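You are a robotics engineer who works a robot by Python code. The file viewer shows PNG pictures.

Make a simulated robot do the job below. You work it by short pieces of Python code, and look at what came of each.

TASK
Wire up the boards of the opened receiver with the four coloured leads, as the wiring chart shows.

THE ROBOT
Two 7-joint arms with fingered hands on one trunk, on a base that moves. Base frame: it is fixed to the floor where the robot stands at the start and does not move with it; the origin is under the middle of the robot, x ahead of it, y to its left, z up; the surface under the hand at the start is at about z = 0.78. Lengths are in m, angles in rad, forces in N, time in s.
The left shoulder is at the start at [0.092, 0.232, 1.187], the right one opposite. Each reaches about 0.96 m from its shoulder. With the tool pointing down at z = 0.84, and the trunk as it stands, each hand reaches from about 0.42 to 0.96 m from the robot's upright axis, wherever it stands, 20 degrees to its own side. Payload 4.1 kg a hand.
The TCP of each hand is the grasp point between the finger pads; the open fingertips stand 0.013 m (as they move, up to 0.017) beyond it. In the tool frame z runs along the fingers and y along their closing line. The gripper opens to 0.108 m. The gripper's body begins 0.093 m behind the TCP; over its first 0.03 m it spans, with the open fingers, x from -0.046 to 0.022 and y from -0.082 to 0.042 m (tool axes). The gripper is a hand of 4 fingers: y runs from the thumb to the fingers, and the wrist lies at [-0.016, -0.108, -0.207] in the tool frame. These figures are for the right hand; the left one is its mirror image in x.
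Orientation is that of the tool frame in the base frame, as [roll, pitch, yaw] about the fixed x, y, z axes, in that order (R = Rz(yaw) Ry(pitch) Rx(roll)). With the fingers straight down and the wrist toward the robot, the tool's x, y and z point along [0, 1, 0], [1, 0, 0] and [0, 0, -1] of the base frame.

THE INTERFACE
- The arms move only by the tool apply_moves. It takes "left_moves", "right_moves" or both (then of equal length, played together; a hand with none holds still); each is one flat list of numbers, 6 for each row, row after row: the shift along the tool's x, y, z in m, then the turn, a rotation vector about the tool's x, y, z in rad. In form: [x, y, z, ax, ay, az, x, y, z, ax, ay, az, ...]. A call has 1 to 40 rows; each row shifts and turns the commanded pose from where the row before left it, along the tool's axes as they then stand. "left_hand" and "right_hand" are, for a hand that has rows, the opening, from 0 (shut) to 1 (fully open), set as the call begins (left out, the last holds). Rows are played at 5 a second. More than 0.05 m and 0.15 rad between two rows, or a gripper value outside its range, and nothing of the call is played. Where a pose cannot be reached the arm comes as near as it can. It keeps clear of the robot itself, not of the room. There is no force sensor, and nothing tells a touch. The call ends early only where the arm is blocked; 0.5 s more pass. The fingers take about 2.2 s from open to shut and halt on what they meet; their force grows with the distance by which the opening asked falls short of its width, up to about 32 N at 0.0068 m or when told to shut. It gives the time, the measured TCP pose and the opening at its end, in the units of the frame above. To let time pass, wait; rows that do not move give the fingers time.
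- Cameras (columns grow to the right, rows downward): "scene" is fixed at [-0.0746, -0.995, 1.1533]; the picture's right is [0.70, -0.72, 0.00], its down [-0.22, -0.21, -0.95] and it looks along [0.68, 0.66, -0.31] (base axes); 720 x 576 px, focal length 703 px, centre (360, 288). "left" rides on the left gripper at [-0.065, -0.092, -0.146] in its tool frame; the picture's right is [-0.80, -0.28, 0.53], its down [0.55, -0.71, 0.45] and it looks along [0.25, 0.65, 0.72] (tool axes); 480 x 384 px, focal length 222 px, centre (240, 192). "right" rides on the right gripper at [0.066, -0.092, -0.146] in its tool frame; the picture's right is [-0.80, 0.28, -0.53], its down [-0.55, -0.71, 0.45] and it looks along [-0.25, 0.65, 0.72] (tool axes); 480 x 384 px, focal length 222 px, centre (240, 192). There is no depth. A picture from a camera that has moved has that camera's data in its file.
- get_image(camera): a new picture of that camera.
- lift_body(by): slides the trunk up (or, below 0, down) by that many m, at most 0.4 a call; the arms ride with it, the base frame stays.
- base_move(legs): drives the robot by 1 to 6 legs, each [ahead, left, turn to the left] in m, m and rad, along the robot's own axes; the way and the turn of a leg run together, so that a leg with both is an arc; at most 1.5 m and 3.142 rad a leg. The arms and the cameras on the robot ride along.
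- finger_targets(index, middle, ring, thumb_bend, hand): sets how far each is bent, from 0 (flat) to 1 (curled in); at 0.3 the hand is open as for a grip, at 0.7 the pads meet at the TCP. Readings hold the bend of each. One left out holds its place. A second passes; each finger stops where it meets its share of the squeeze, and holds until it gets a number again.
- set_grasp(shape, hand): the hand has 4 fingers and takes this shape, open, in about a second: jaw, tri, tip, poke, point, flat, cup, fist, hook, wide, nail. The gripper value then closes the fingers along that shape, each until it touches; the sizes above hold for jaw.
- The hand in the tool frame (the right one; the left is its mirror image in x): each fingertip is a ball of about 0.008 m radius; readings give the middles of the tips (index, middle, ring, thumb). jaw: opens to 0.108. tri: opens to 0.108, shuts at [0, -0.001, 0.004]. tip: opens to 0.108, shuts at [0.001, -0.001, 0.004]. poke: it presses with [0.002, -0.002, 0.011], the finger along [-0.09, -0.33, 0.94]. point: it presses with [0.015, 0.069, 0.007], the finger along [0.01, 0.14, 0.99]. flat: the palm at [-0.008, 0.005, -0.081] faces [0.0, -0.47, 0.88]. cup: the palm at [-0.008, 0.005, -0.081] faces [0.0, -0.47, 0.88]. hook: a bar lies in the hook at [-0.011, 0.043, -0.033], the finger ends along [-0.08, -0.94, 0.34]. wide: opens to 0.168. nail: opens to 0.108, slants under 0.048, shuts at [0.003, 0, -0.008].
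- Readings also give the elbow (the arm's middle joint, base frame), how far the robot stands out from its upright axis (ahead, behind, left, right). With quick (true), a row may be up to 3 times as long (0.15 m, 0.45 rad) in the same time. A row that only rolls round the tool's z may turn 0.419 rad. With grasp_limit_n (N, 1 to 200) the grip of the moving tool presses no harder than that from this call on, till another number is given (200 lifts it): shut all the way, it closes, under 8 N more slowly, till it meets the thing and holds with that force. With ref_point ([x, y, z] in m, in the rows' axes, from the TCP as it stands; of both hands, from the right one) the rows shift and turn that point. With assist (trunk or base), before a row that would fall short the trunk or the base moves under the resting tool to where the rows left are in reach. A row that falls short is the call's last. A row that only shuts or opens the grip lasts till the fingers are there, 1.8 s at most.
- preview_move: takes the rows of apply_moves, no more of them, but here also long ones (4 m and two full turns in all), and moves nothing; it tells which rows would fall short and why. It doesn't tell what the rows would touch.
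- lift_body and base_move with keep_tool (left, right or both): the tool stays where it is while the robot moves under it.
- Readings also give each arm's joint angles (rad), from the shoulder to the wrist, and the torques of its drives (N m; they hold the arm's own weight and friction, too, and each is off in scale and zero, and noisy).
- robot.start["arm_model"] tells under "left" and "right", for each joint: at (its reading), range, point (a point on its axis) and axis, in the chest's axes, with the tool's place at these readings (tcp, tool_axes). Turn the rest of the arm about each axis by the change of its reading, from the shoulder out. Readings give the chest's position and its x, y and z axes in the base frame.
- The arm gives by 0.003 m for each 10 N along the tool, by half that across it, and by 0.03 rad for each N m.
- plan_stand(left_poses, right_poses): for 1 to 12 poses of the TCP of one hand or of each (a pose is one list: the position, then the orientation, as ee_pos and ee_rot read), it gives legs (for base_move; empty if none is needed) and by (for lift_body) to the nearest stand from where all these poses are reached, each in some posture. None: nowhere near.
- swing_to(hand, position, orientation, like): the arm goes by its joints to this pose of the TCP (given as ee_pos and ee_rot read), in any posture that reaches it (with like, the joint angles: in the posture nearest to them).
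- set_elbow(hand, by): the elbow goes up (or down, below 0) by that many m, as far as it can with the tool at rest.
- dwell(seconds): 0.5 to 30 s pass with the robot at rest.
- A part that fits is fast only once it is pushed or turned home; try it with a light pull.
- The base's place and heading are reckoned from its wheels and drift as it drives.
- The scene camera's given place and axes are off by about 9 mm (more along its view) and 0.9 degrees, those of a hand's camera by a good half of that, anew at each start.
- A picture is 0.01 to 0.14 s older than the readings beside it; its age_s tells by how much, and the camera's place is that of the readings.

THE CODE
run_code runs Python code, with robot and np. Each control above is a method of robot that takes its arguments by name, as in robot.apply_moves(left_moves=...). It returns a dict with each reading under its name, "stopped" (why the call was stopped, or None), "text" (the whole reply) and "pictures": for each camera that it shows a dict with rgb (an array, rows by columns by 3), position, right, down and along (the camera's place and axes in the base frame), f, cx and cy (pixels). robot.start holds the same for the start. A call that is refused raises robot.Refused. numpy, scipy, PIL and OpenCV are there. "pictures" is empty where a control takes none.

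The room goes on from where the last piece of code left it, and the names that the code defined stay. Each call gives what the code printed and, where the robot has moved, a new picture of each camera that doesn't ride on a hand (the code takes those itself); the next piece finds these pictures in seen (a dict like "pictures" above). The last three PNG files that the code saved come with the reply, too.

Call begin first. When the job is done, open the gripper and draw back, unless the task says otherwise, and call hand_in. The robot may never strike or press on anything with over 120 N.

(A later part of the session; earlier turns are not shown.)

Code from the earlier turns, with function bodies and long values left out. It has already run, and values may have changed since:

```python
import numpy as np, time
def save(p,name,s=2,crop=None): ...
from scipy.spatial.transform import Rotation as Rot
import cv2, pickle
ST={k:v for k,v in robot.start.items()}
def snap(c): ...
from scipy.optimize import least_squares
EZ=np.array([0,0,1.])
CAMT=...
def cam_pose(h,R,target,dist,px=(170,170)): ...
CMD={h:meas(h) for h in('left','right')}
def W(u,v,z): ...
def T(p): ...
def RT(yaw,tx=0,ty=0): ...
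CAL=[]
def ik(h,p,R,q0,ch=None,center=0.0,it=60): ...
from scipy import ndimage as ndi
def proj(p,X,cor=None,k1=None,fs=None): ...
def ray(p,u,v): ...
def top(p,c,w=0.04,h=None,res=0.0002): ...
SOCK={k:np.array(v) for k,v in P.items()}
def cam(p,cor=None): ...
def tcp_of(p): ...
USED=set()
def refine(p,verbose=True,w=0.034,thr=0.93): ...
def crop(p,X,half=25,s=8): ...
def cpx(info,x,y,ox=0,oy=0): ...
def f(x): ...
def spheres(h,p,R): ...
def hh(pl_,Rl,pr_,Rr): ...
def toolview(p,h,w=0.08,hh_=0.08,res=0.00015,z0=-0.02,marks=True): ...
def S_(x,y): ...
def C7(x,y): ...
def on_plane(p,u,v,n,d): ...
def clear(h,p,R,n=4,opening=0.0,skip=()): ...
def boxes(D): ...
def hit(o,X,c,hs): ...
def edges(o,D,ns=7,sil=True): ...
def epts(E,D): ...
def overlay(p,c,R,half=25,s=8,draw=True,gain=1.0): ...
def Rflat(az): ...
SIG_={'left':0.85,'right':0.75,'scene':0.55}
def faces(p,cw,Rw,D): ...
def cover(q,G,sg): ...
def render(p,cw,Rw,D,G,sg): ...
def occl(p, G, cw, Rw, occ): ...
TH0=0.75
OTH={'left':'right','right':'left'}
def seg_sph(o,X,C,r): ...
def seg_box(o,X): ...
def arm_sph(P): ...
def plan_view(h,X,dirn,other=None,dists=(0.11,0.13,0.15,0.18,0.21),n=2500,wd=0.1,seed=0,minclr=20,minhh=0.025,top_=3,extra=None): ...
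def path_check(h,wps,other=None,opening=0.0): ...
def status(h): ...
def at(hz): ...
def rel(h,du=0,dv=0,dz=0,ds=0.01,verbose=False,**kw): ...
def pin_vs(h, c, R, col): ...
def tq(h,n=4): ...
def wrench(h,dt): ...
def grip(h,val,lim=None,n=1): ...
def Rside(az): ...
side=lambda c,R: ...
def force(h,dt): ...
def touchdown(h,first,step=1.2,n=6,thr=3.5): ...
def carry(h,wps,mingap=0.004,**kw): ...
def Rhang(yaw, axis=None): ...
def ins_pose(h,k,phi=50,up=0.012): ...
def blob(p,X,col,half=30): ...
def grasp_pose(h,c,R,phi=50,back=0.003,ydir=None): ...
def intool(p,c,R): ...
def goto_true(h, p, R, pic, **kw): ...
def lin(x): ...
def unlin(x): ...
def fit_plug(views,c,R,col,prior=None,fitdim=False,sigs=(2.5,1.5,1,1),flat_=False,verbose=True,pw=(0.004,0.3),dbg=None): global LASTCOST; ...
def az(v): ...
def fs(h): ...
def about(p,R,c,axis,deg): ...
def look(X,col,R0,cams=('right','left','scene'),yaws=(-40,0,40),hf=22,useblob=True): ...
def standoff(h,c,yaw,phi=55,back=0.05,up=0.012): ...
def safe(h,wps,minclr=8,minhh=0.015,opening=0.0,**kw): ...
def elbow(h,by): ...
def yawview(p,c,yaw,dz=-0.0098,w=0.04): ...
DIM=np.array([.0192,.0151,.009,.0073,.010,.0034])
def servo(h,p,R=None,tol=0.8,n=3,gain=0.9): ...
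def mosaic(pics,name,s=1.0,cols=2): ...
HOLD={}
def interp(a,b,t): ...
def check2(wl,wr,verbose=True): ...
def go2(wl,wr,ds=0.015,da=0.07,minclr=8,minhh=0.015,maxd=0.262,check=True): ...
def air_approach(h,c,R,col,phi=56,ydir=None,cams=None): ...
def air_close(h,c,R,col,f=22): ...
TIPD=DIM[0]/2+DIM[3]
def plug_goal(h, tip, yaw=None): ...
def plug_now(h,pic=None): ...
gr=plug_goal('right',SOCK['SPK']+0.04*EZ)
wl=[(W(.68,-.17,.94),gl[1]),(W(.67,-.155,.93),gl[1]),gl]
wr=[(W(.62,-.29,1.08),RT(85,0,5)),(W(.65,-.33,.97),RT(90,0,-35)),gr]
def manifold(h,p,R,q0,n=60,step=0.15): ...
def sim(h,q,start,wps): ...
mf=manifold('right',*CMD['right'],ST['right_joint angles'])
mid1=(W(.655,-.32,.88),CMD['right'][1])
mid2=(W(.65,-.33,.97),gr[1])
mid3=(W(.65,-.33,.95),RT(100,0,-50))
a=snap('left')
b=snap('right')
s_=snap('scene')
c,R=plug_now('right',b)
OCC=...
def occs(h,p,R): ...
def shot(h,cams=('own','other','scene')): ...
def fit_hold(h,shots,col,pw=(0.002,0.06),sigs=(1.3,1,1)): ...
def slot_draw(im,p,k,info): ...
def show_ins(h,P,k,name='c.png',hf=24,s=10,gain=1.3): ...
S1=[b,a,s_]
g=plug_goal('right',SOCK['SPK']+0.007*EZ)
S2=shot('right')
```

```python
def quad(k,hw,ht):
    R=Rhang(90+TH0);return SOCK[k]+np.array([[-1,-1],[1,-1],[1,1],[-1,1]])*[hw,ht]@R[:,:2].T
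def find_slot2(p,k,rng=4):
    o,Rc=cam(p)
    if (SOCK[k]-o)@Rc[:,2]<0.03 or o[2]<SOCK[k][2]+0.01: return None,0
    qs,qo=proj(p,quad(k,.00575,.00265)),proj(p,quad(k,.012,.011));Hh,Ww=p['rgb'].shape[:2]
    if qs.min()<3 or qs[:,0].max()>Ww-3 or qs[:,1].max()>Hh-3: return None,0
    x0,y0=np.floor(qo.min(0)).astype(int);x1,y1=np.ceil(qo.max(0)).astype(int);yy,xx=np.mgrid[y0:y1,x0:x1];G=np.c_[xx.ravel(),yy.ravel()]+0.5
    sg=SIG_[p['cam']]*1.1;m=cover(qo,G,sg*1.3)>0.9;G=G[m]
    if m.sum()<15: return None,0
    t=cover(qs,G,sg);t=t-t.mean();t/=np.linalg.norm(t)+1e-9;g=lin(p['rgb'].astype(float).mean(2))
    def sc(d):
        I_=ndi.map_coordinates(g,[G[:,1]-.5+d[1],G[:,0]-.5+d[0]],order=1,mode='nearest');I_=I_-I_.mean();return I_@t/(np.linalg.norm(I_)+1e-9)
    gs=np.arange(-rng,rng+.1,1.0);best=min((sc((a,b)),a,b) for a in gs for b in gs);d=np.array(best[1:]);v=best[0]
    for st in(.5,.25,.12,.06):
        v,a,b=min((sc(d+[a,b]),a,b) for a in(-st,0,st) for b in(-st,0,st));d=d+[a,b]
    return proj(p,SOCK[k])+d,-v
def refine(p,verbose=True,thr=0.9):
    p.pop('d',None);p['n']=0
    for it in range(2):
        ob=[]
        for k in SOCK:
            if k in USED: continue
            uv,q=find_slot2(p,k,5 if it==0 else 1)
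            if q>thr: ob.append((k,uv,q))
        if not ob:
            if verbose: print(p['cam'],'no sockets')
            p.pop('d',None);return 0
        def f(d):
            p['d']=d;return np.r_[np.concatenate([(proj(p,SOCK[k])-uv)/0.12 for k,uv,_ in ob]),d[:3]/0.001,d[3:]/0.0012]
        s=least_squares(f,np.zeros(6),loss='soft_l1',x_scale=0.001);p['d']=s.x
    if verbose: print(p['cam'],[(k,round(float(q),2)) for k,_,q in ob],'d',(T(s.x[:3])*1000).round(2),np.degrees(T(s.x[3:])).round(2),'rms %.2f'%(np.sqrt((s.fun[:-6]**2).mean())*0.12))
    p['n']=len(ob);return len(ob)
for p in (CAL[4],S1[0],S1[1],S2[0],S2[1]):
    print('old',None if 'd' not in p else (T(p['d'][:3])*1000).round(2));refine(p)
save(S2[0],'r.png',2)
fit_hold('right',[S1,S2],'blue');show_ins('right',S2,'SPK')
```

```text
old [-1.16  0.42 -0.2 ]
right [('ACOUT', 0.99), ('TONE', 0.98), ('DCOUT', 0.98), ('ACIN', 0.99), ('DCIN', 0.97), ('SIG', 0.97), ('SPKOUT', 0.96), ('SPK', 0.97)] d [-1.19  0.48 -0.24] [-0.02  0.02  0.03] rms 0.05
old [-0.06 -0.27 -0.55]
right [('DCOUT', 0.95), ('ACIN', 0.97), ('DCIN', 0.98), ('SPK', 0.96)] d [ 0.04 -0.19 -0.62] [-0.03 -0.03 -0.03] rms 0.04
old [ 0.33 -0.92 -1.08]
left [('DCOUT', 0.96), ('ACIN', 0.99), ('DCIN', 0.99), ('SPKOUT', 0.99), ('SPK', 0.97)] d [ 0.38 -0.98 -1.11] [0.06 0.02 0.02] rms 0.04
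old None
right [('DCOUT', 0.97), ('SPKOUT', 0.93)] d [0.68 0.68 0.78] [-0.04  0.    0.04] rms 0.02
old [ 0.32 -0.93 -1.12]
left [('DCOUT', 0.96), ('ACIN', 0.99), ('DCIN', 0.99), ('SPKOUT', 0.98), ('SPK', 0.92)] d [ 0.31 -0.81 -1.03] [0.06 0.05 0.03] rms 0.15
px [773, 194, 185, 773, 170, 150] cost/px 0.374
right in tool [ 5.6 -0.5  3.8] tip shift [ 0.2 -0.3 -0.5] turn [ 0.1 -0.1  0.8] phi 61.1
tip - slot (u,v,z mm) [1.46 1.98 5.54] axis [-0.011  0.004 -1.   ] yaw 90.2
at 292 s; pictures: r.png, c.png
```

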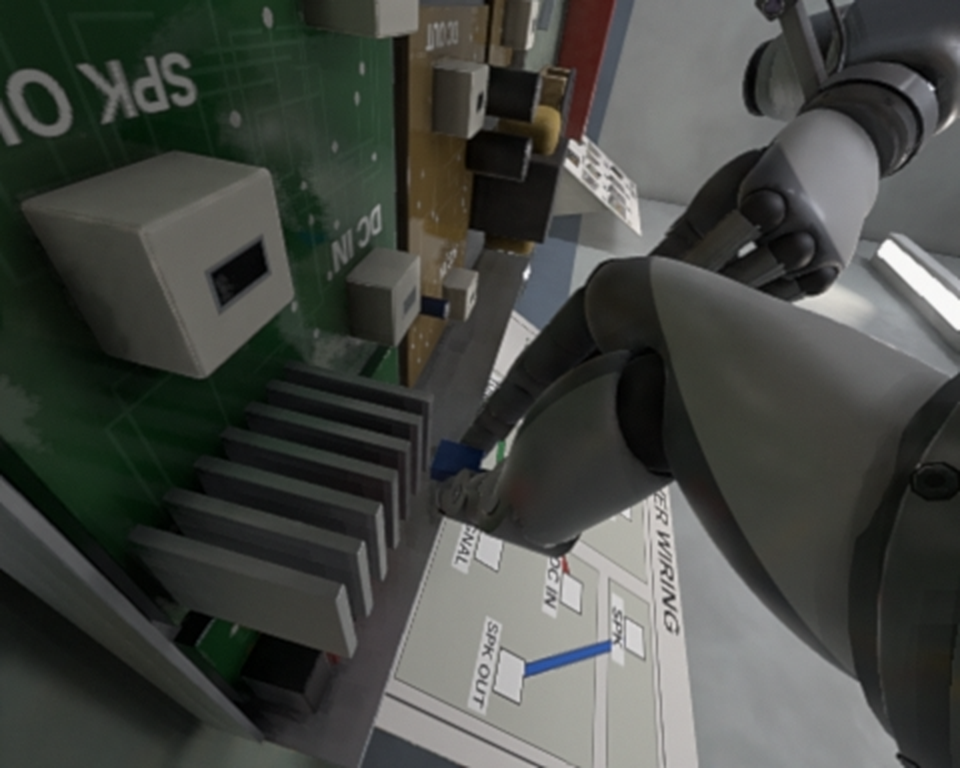

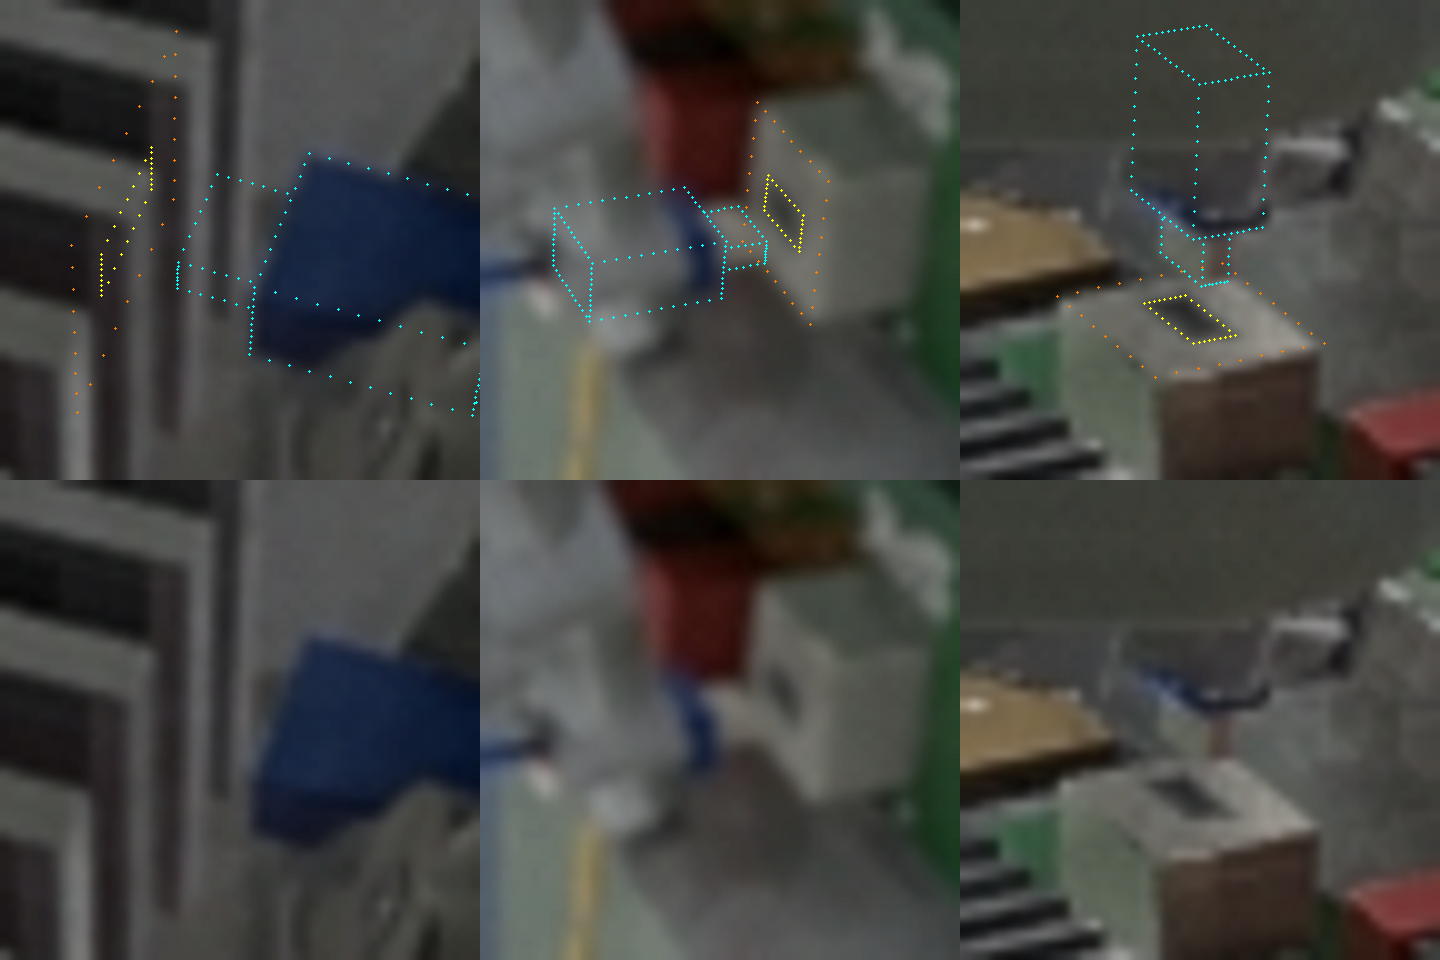

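```python
def tiperr(h,k):
    b=snap(h);n=refine(b,False);c,R=plug_now(h,b);return T(c+TIPD*R[:,2]-SOCK[k])*1000,n,b
def hover(h,k,z=2.0,tol=0.35,n=6,off=(0,0)):
    for i in range(n+1):
        e,m,b=tiperr(h,k);print('  tip',e.round(2),'n',m);e=e-[off[0],off[1],z]
        if (np.abs(e[:2]).max()<tol and abs(e[2])<1.0) or i==n: return e
        rel(h,*(-e*[0.85,0.85,0.7]))
def push(h,k,t0,steps,dz=1.2,fmax=7,corr=0.6,off=(0,0)):
    e,m,b=tiperr(h,k)
    for i in range(steps):
        rel(h,-corr*(e[0]-off[0]),-corr*(e[1]-off[1]),-dz)
        e,m,b=tiperr(h,k);F=force(h,np.array(ST[h+'_joint torques'])-t0);print('  tip',e.round(2),'n',m,'F',F.round(1))
        if F[2]>fmax: break
    return e,F
hover('right','SPK',2.5)
rel('right',0,0,-0.8);T0=tq('right',3)
e,F=push('right','SPK',T0,5,1.2,5)
S3=shot('right');show_ins('right',S3,'SPK')
```

```text
tip [1.46 1.98 5.54] n 2
  tip [-0.54 -0.2   5.04] n 3
  tip [-1.06 -0.64  3.79] n 3
  tip [0.57 0.07 2.6 ] n 2
  tip [ 0.53 -0.08  2.62] n 2
  tip [-0.15  0.09  1.72] n 3
  tip [-0.69  0.06  0.73] n 3 F [-1.3 -1.2  1.8]
  tip [-0.32  0.48  0.41] n 2 F [1.4 0.1 0.8]
  tip [-0.06  0.55 -1.02] n 3 F [ 0.1 -0.2  3.2]
  tip [ 0.22  0.8  -1.29] n 3 F [-0.3 -1.2  7. ]
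tip - slot (u,v,z mm) [ 0.19  0.74 -1.26] axis [-0.008  0.002 -1.   ] yaw 90.3
at 301 s; pictures: scene, c.png
```

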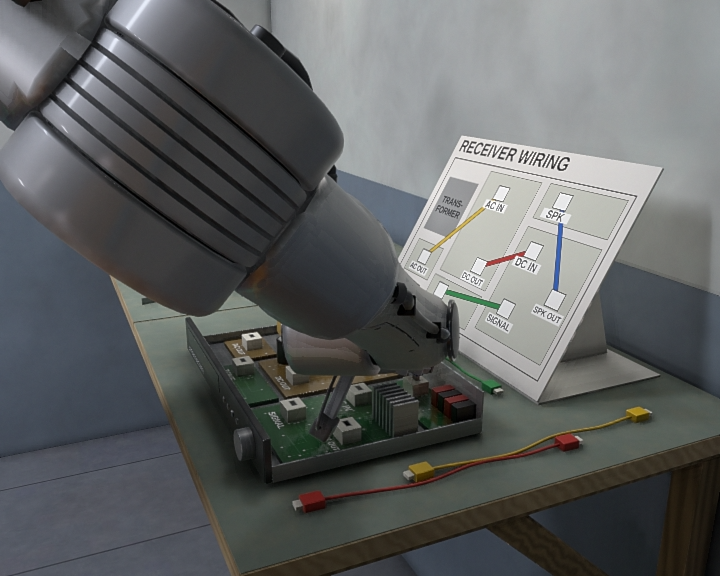

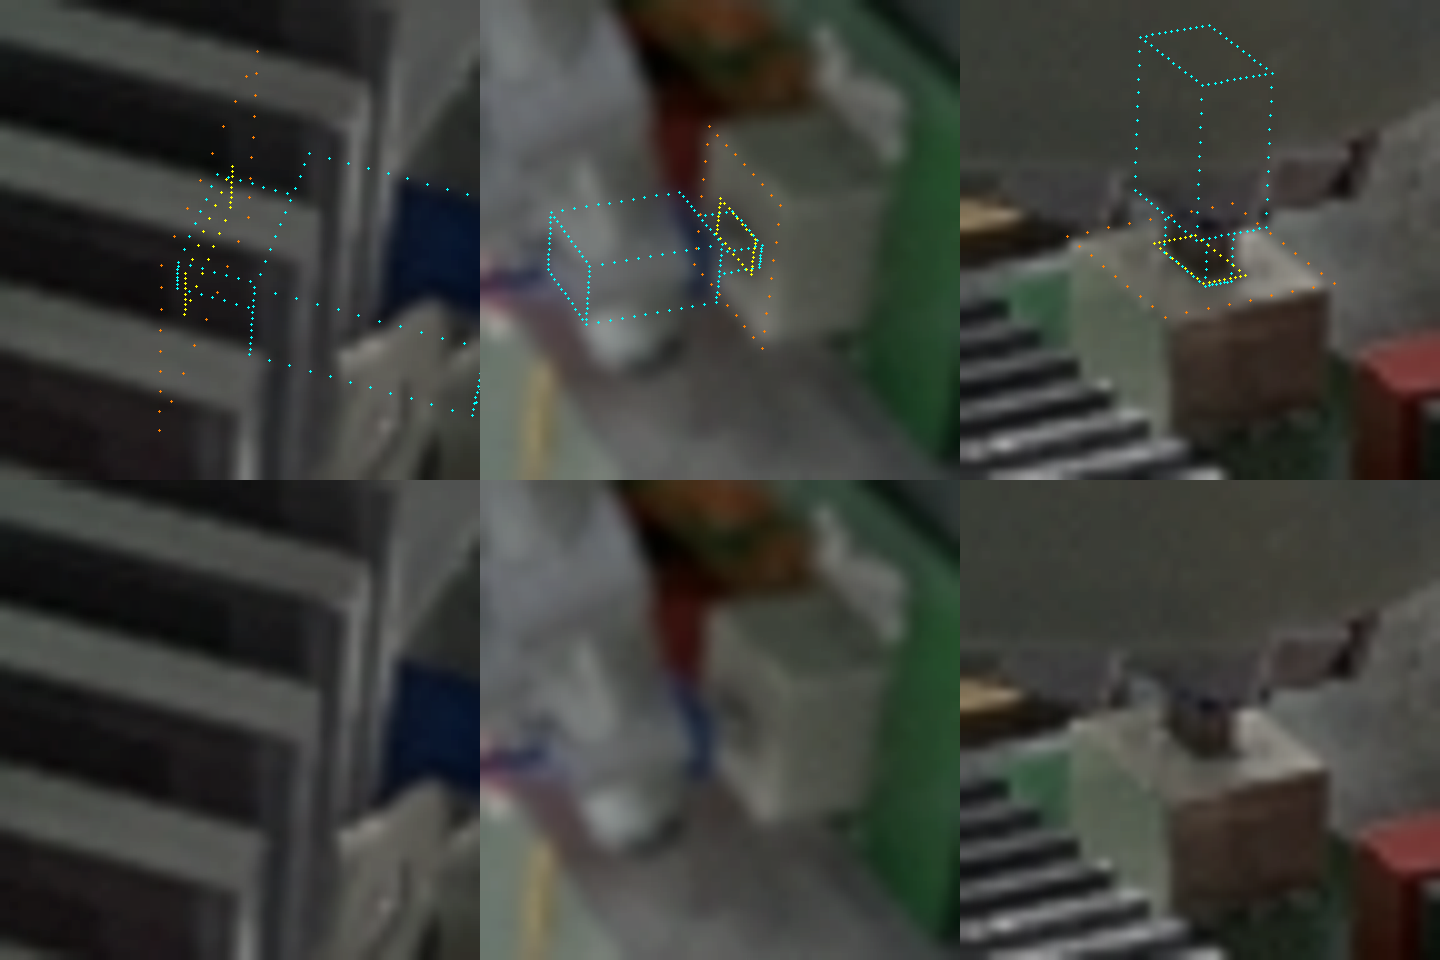

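```python
print(wrench('right',tq('right',3)-T0))
def st(h,k,du=0,dv=0,dz=0):
    rel(h,du,dv,dz);e,m,b=tiperr(h,k);F=force(h,np.array(ST[h+'_joint torques'])-T0);print('  cmd',(du,dv,dz),'tip',e.round(2),'n',m,'F',F.round(1));return e,F
st('right','SPK',0,-0.7,0.5)
st('right','SPK',0,-0.7,0)
st('right','SPK',0,-0.7,0)
S3=shot('right');show_ins('right',S3,'SPK')
```

```text
(array([-0.2945, -0.5788,  6.5575]), array([-0.1844, -0.0864, -0.3868]))
  cmd (0, -0.7, 0.5) tip [ 0.25 -0.09 -1.41] n 2 F [-0.3  2.4  4.9]
  cmd (0, -0.7, 0) tip [ 0.2  -0.27 -1.4 ] n 2 F [-0.2  2.5  5.2]
  cmd (0, -0.7, 0) tip [ 0.4  -0.38 -1.72] n 2 F [-2.   1.6  7.6]
tip - slot (u,v,z mm) [ 0.38 -0.41 -1.72] axis [-0.011  0.005 -1.   ] yaw 90.3
at 304 s; pictures: scene, c.png
```

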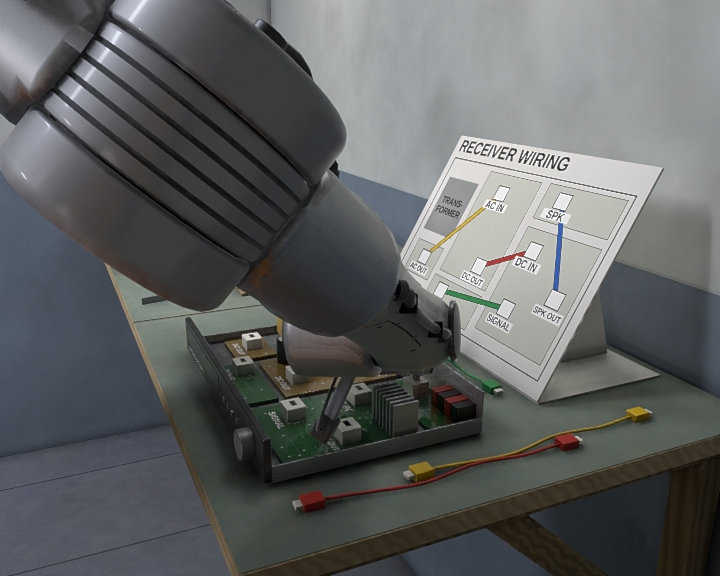

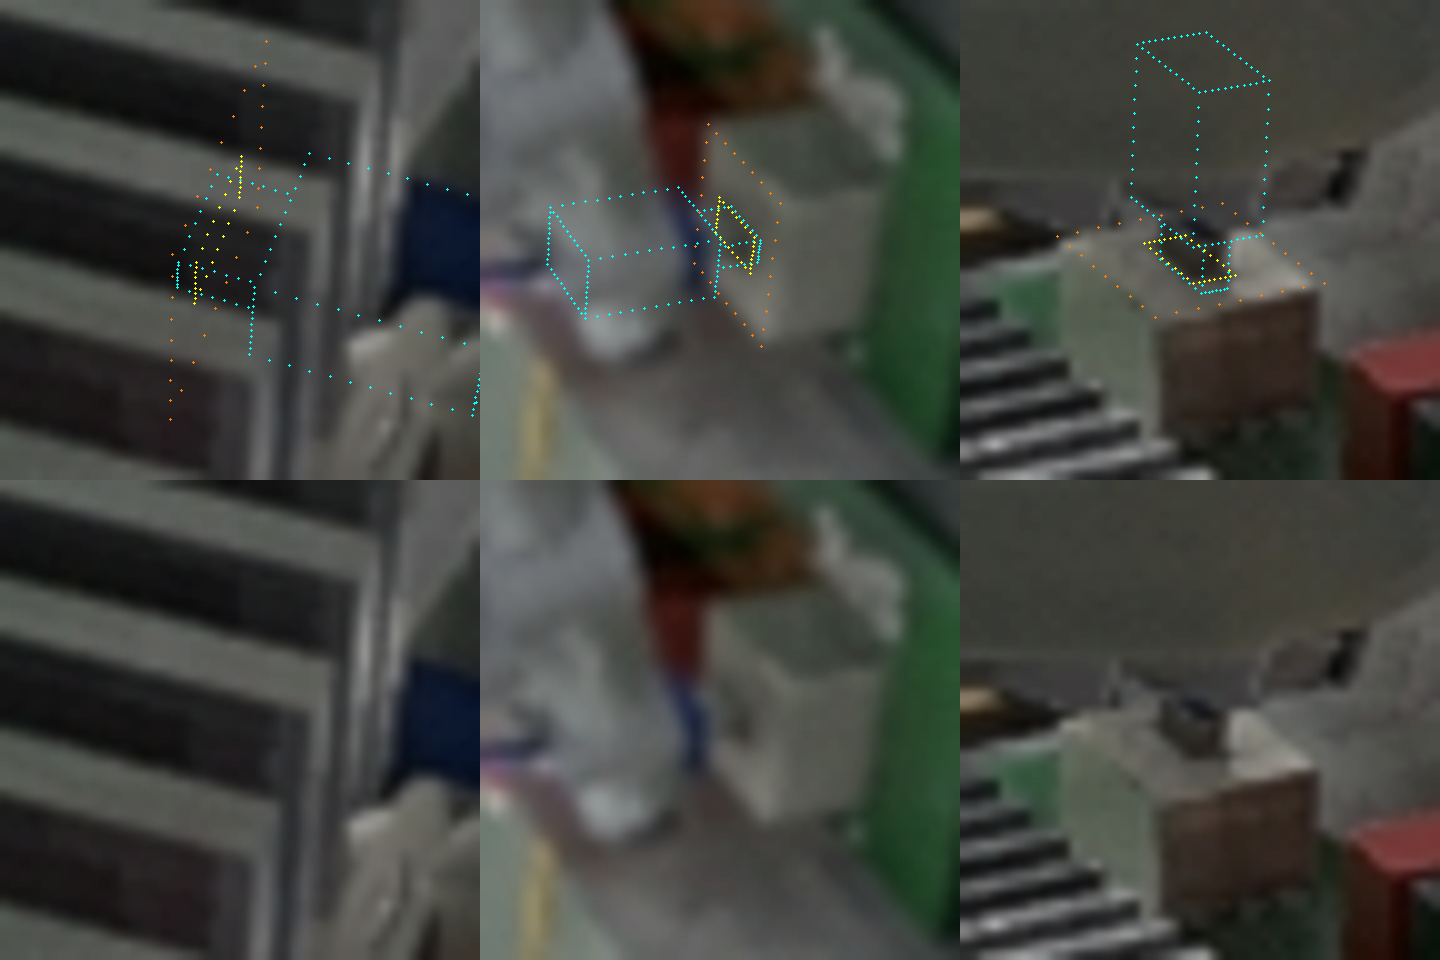

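```python
st('right','SPK',0,0.6,-0.8)
for i in range(4):
    e,F=st('right','SPK',0,0,-1.0)
    if F[2]>13.5: break
S3=shot('right');show_ins('right',S3,'SPK');fs('right')
```

```text
cmd (0, 0.6, -0.8) tip [ 0.5  -0.56 -1.81] n 2 F [-2.2  1.5  7.8]
  cmd (0, 0, -1.0) tip [ 1.36 -0.9  -1.83] n 2 F [-0.9  0.8  8.3]
  cmd (0, 0, -1.0) tip [ 0.43 -1.03 -2.27] n 2 F [ 0.7  0.8 10.1]
  cmd (0, 0, -1.0) tip [ 0.37 -1.13 -2.38] n 2 F [-0.2  1.4 12.3]
  cmd (0, 0, -1.0) tip [ 0.79 -0.63 -2.79] n 2 F [ 0.5 -0.3 13.6]
tip - slot (u,v,z mm) [ 0.79 -0.6  -2.79] axis [-0.004  0.003 -1.   ] yaw 90.2
tip [0.66, 1.0, 1.0, 0.67] gap 0.0063 [[0.0003, 0.0116, 0.0044], [-0.0089, -0.0028, -0.063], [-0.0268, -0.0043, -0.0707], [0.0003, -0.0126, 0.0027]]
at 308 s; pictures: scene, c.png
```

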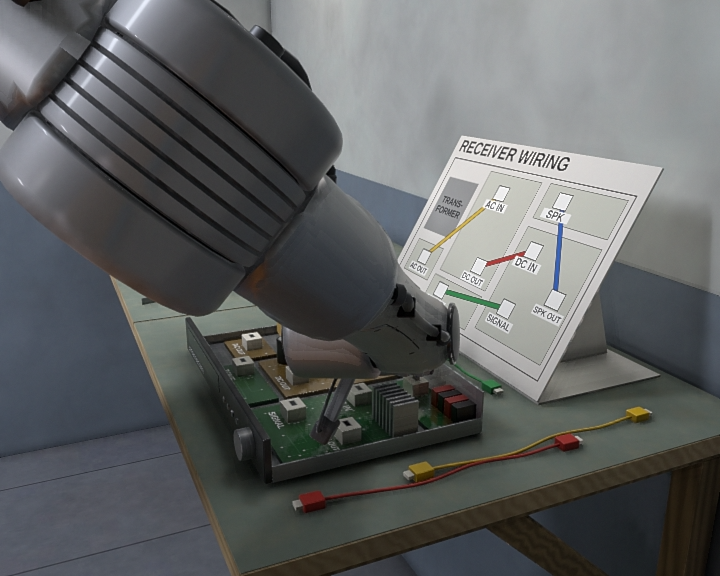

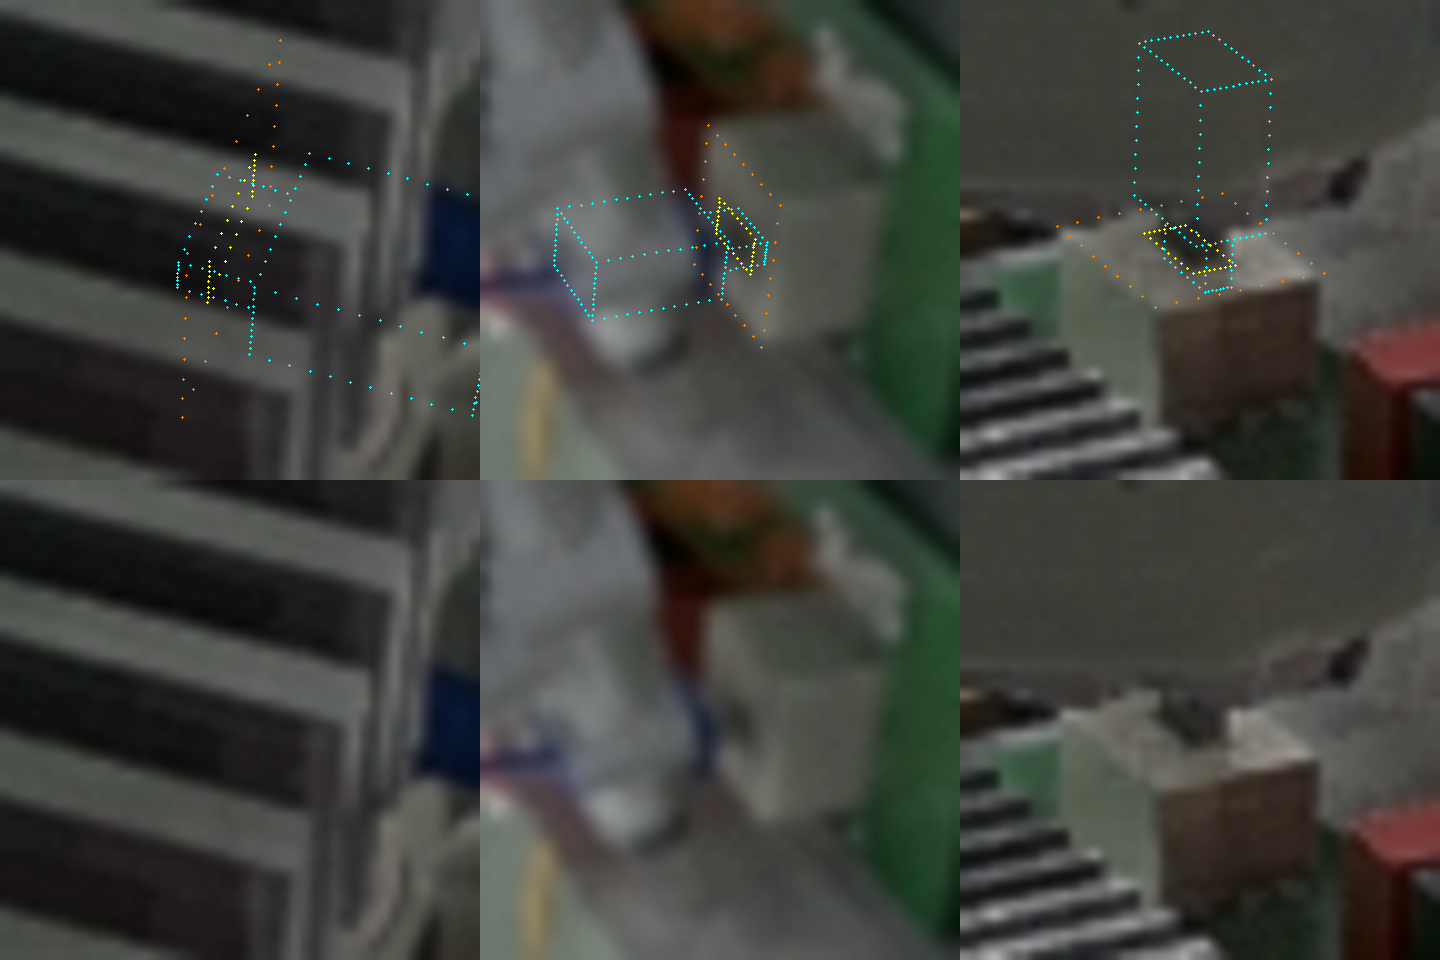

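```python
rel('right',0,0,6,ds=0.003);rel('right',0,0,20,ds=0.008)
S4=shot('right')
i1=top(S2[0],SOCK['SPKOUT'],0.03,res=0.00005)[0];i2=top(S3[0],SOCK['SPKOUT'],0.03,res=0.00005)[0]
ims=[]
for im in(i1,i2):
    im=np.clip(im*1.8,0,255).astype(np.uint8)
    for i in range(-7,8):
        cv2.line(im,(300+20*i,200),(300+20*i,210),(255,255,0),1);cv2.line(im,(140,300+20*i),(150,300+20*i),(255,255,0),1)
    ims.append(im)
mosaic(ims,'d.png',1.2)
H0=HOLD['right'];fit_hold('right',[S4],'blue');show_ins('right',S4,'SPK')
```

```text
px [763, 190, 154] cost/px 0.381
right in tool [ 5.4 -0.   3.7] tip shift [-0.2  0.6 -0.3] turn [0.4 0.2 2.7] phi 61.5
tip - slot (u,v,z mm) [ 0.2  -1.81 19.98] axis [-0.018  0.003 -1.   ] yaw 87.4
at 310 s; pictures: scene, d.png, c.png
```

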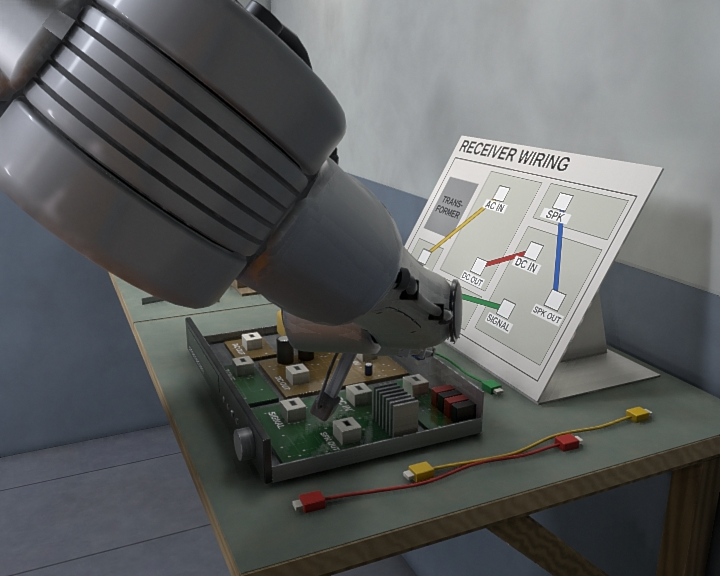

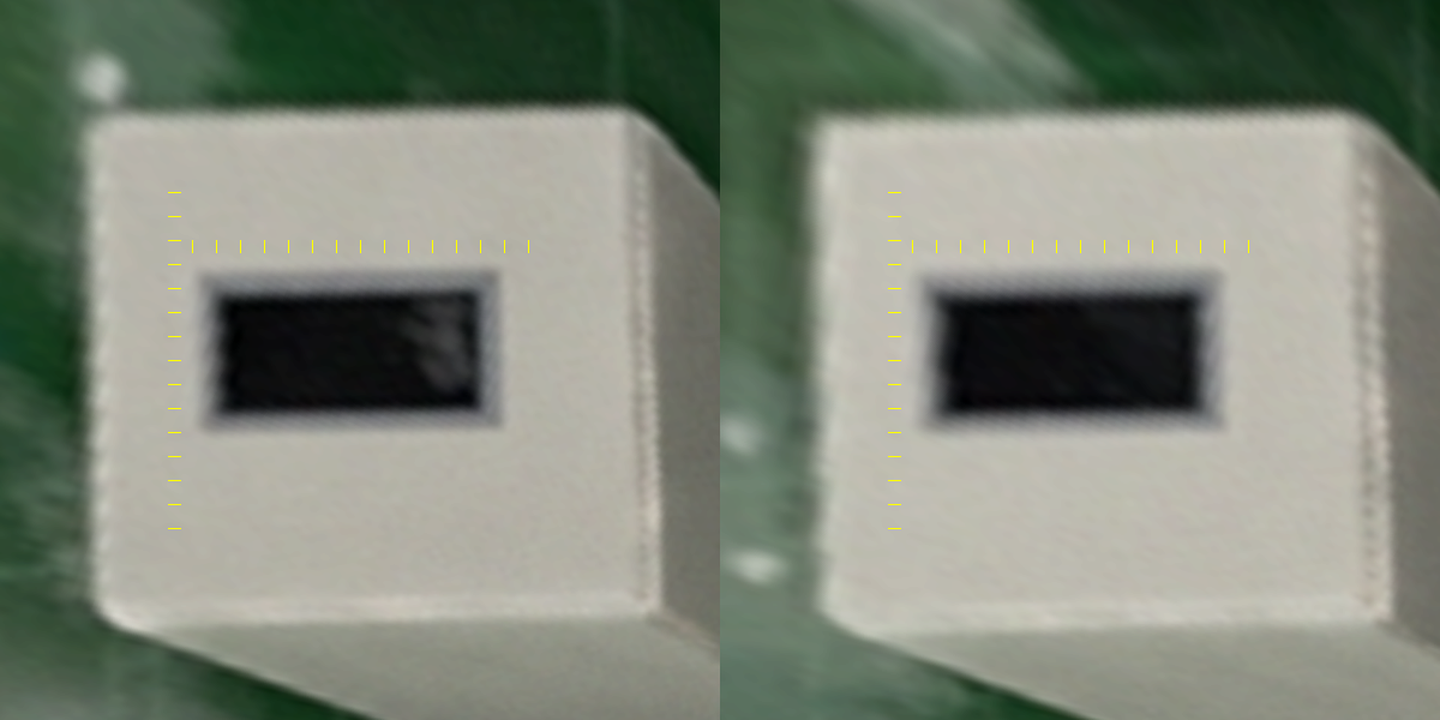

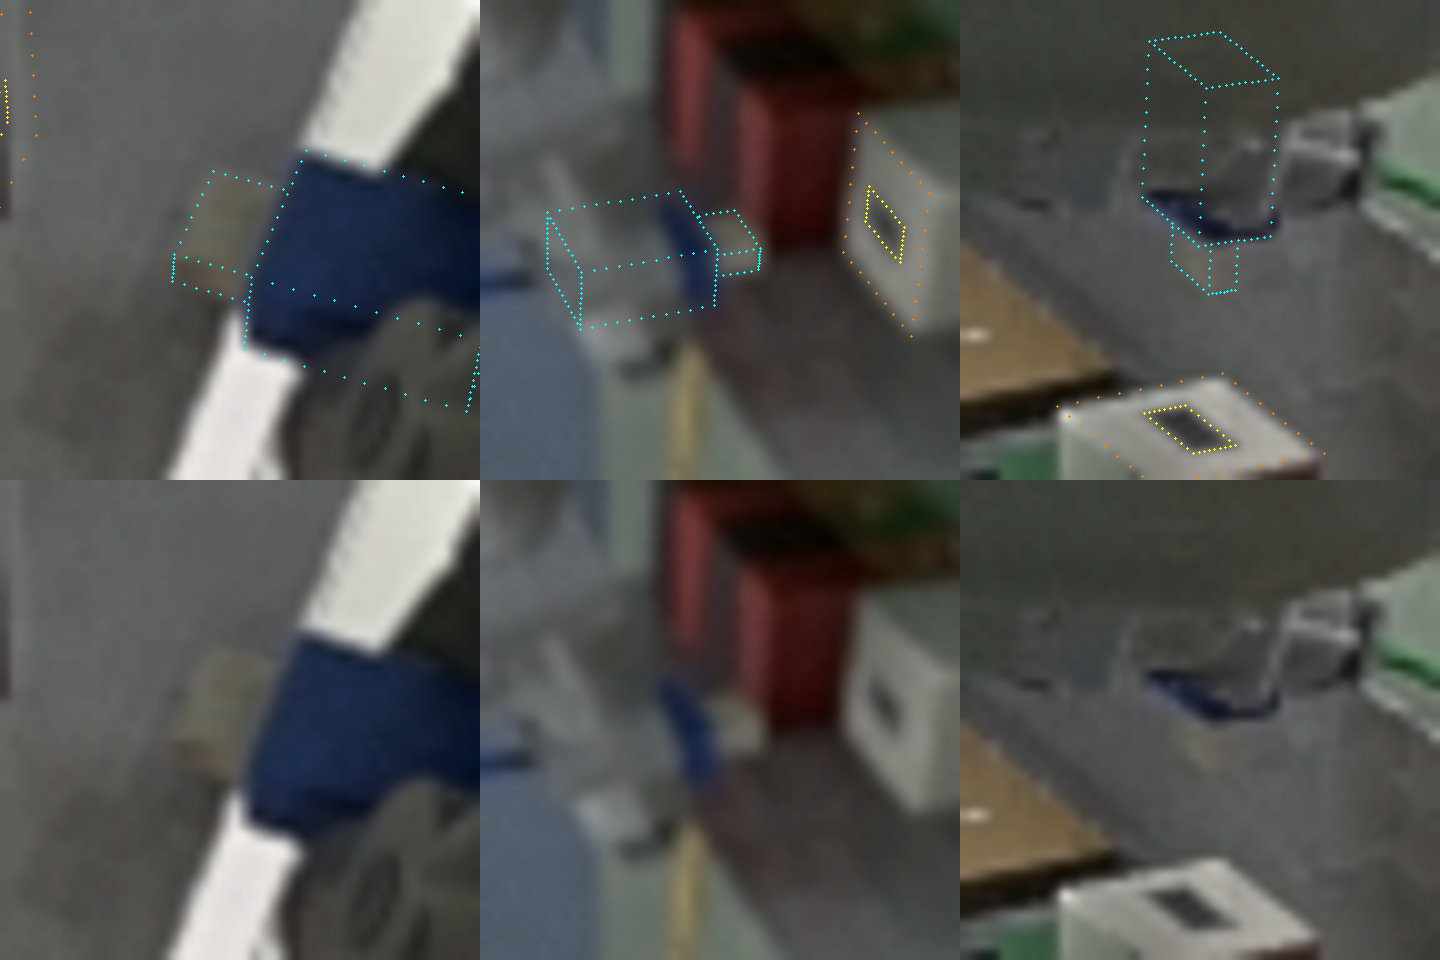

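```python
def find_slot2(p,k,rng=4):
    o,Rc=cam(p)
    if (SOCK[k]-o)@Rc[:,2]<0.03 or o[2]<SOCK[k][2]+0.01: return None,0
    qs,qr,qo=proj(p,quad(k,.00545,.00245)),proj(p,quad(k,.0062,.0032)),proj(p,quad(k,.0106,.0096));Hh,Ww=p['rgb'].shape[:2]
    if qr.min()<4 or qr[:,0].max()>Ww-4 or qr[:,1].max()>Hh-4: return None,0
    x0,y0=np.floor(qo.min(0)).astype(int);x1,y1=np.ceil(qo.max(0)).astype(int);yy,xx=np.mgrid[y0:y1,x0:x1];G=np.c_[xx.ravel(),yy.ravel()]+0.5
    sg=SIG_[p['cam']]*1.1;m=(cover(qo,G,sg*1.2)>0.9)&(G.min(1)>2)&(G[:,0]<Ww-2)&(G[:,1]<Hh-2);G=G[m]
    if m.sum()<15: return None,0
    t=0.5*cover(qs,G,sg)+0.5*cover(qr,G,sg);t=t-t.mean();t/=np.linalg.norm(t)+1e-9;g=lin(p['rgb'].astype(float).mean(2))
    def sc(d):
        I_=ndi.map_coordinates(g,[G[:,1]-.5+d[1],G[:,0]-.5+d[0]],order=1,mode='nearest');I_=I_-I_.mean();return I_@t/(np.linalg.norm(I_)+1e-9)
    gs=np.arange(-rng,rng+.1,1.0);best=min((sc((a,b)),a,b) for a in gs for b in gs);d=np.array(best[1:]);v=best[0]
    for st_ in(.5,.25,.12,.06):
        v,a,b=min((sc(d+[a,b]),a,b) for a in(-st_,0,st_) for b in(-st_,0,st_));d=d+[a,b]
    return proj(p,SOCK[k])+d,-v
for p in (CAL[4],S1[0],S1[1],S2[0],S2[1],S3[0],S4[0],S4[1]):
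    print('old',None if 'd' not in p else (T(p['d'][:3])*1000).round(2));refine(p,thr=0.93)
refine.__defaults__=(True,0.93)
def plan_inspect(h,n=6000,seed=0,top_=6,want=None):
    # both hands: h shows its plug to the other hand's camera
    o=OTH[h];rng=np.random.default_rng(seed);sg=1 if h=='right' else -1;out=[];ct,Rt=HOLD[h]
    for i in range(n):
        Rh=RT(sg*rng.uniform(70,130),rng.uniform(-25,25),-sg*rng.uniform(-35,70));X=W(rng.uniform(.56,.68),-0.22-sg*rng.uniform(-.02,.1),rng.uniform(.88,1.0))
        ph=X-Rh@(ct+TIPD*Rt[:,2])
        Ro=RT(-sg*rng.uniform(70,130),rng.uniform(-25,35),sg*rng.uniform(-20,70))
        px=(rng.uniform(70,190),rng.uniform(70,300)) if rng.random()<.5 else (rng.uniform(120,380),rng.uniform(50,100))
        if o=='left': px=(480-px[0],px[1])
        d=rng.uniform(0.10,0.19);po=cam_pose(o,Ro,X,d,px);oc=po+Ro@CAMT[o]['p']
        dl=(Rh@Rt).T@(oc-X)/d
        if np.linalg.norm(po-ph)>0.2: continue
        sc=d+0.08*np.arccos(np.clip(np.array([abs(dl[0]),abs(dl[1]),dl[2]])@want,-1,1))
        out.append((sc,d,dl,ph,Rh,po,Ro,oc,X,px))
    out.sort(key=lambda x:x[0]);res=[]
    for sc,d,dl,ph,Rh,po,Ro,oc,X,px in out:
        L,Rr=((po,Ro),(ph,Rh)) if h=='right' else ((ph,Rh),(po,Ro))
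        if hh(*L,*Rr)[0]<0.03 or clear(h,ph,Rh,1)[0][0]<25 or clear(o,po,Ro,1)[0][0]<30: continue
        C,r=spheres(h,ph,Rh)
        if seg_sph(oc,X,C,r)<0.002 or seg_box(oc,X): continue
        a,b_,m,dm=check2([L],[Rr],False)
        if a<12 or b_<0.02 or m<0.3: continue
        print('d %.3f'%d,'dir in plug',dl.round(2),'tip',T(X).round(3),'z',T(Rh[:,2]).round(2),'| other',T(po).round(3),T(Ro[:,2]).round(2),np.round(px),'m %.2f'%m);res.append((L,Rr))
        if len(res)>=top_: break
    return res
t0=time.time();PL=plan_inspect('right',want=np.array([.8,0,.6]));print(time.time()-t0)
```

```text
old [-1.19  0.48 -0.24]
right [('ACOUT', 0.99), ('TONE', 0.99), ('DCOUT', 0.99), ('ACIN', 0.99), ('DCIN', 0.98), ('SIG', 0.99), ('SPKOUT', 0.98), ('SPK', 0.99)] d [-1.22  0.47 -0.18] [-0.04  0.03  0.01] rms 0.08
old [ 0.04 -0.19 -0.62]
right [('DCOUT', 0.97), ('ACIN', 0.99), ('DCIN', 0.99), ('SPK', 0.97)] d [ 0.14 -0.04 -0.72] [-0.03 -0.07 -0.  ] rms 0.06
old [ 0.38 -0.98 -1.11]
left [('DCOUT', 0.98), ('ACIN', 1.0), ('DCIN', 0.99), ('SPKOUT', 1.0), ('SPK', 0.98)] d [ 0.32 -0.83 -1.05] [0.07 0.04 0.05] rms 0.06
old [0.68 0.68 0.78]
right [('DCOUT', 0.99), ('DCIN', 0.95), ('SPKOUT', 1.0)] d [0.41 0.03 0.95] [ 0.01 -0.04 -0.03] rms 0.18
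old [ 0.31 -0.81 -1.03]
left [('DCOUT', 0.98), ('ACIN', 1.0), ('DCIN', 1.0), ('SPKOUT', 0.99), ('SPK', 0.95)] d [ 0.3  -0.81 -1.04] [0.05 0.04 0.04] rms 0.12
old [-0.56  0.28 -0.61]
right [('DCOUT', 0.99), ('SPKOUT', 1.0)] d [-0.65 -0.03 -0.72] [-0.06 -0.01  0.05] rms 0.03
old [-0.1  -0.74  0.52]
right [('ACOUT', 0.99), ('DCOUT', 0.99), ('ACIN', 0.98), ('DCIN', 0.95), ('SPKOUT', 1.0)] d [-0.24 -0.86  0.5 ] [-0.04 -0.1  -0.09] rms 0.18
old [ 0.37 -0.92 -1.08]
left [('DCOUT', 0.98), ('ACIN', 0.99), ('DCIN', 0.99), ('SPKOUT', 0.99), ('SPK', 0.95)] d [ 0.29 -0.79 -0.97] [0.08 0.03 0.06] rms 0.10
d 0.145 dir in plug [ 0.97 -0.23 -0.06] tip [ 0.567 -0.206  0.961] z [ 0.83  0.28 -0.49] | other [ 0.685 -0.194  0.986] [ 0.59 -0.33 -0.74] [350. 102.] m 0.58
d 0.177 dir in plug [ 0.99  0.08 -0.1 ] tip [ 0.568 -0.294  0.978] z [ 0.74  0.2  -0.64] | other [ 0.694 -0.262  0.926] [ 0.04 -0.34 -0.94] [345.  68.] m 0.47
d 0.184 dir in plug [ 0.95 -0.3  -0.04] tip [ 0.654 -0.209  0.978] z [ 0.57  0.11 -0.82] | other [ 0.728 -0.135  0.893] [-0.2  -0.2  -0.96] [295.  64.] m 0.52
d 0.175 dir in plug [ 0.95  0.22 -0.23] tip [ 0.597 -0.214  0.973] z [ 0.86  0.16 -0.48] | other [ 0.733 -0.232  1.001] [ 0.35 -0.52 -0.78] [363.  78.] m 0.43
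d 0.189 dir in plug [ 0.99  0.01 -0.11] tip [ 0.631 -0.28   0.893] z [ 0.76  0.35 -0.55] | other [ 0.751 -0.225  0.895] [ 0.52 -0.27 -0.81] [297.  73.] m 0.58
d 0.185 dir in plug [ 0.97 -0.13 -0.21] tip [ 0.623 -0.221  0.899] z [ 0.81  0.42 -0.42] | other [ 0.721 -0.123  0.907] [ 0.69 -0.02 -0.73] [287.  54.] m 0.58
9.663608312606812
at 310 s; pictures: none, as the robot has not moved
```

```python
L,Rr=PL[0]
go2([(CMD['left'][0]+0.03*EZ,CMD['left'][1]),L],[(CMD['right'][0]+0.06*EZ,CMD['right'][1]),Rr])
S5=shot('right');print(S5[0]['n'],S5[1]['n'])
fit_hold('right',[S5],'blue')
def show_hold(h,P,name='c.png',hf=24,s=10,gain=1.4):
    c,R=plug_now(h,P[0]);mosaic([overlay(p,c,R,hf,s,True,gain) for p in P]+[overlay(p,c,R,hf,s,False,gain) for p in P],name,1,len(P))
show_hold('right',S5);mosaic(S5[:2],'d.png',1.5)
```

```text
clear {'left': (50.8, 'trafo', 'thT'), 'right': (19.4, 'rear', 'thT')} hands (0.016, 'ixMCP', 'rPIP') arms 0.016 max dist 0.153 margins {'left': 0.52, 'right': 0.57} [ 0.8  0.8 -1.2  1.5 -1.1  0.2  1.5] [ 0.2  0.6 -0.7  1.9 -2.3  0.3  2. ]
left uvz [ 0.6868 -0.1943  0.9873] err [ 2.1 -0.2  1.4] deg [0.41 0.03 0.05] gap 0.0105 q [ 0.82  0.78 -1.17  1.55 -1.09  0.19  1.49]
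right uvz [ 0.5699 -0.2119  0.9838] err [1.3 2.2 0.7] deg [ 0.18 -0.35 -0.3 ] gap 0.0062 q [ 0.24  0.6  -0.65  1.95 -2.32  0.29  2.03]
2 4
px [797, 665, 136] cost/px 0.483
right in tool [5.7 0.1 3.8] tip shift [ 0.3 -0.2  0.2] turn [-0.3 -1.1 -8.8] phi 61.3
at 314 s; pictures: scene, c.png, d.png
```

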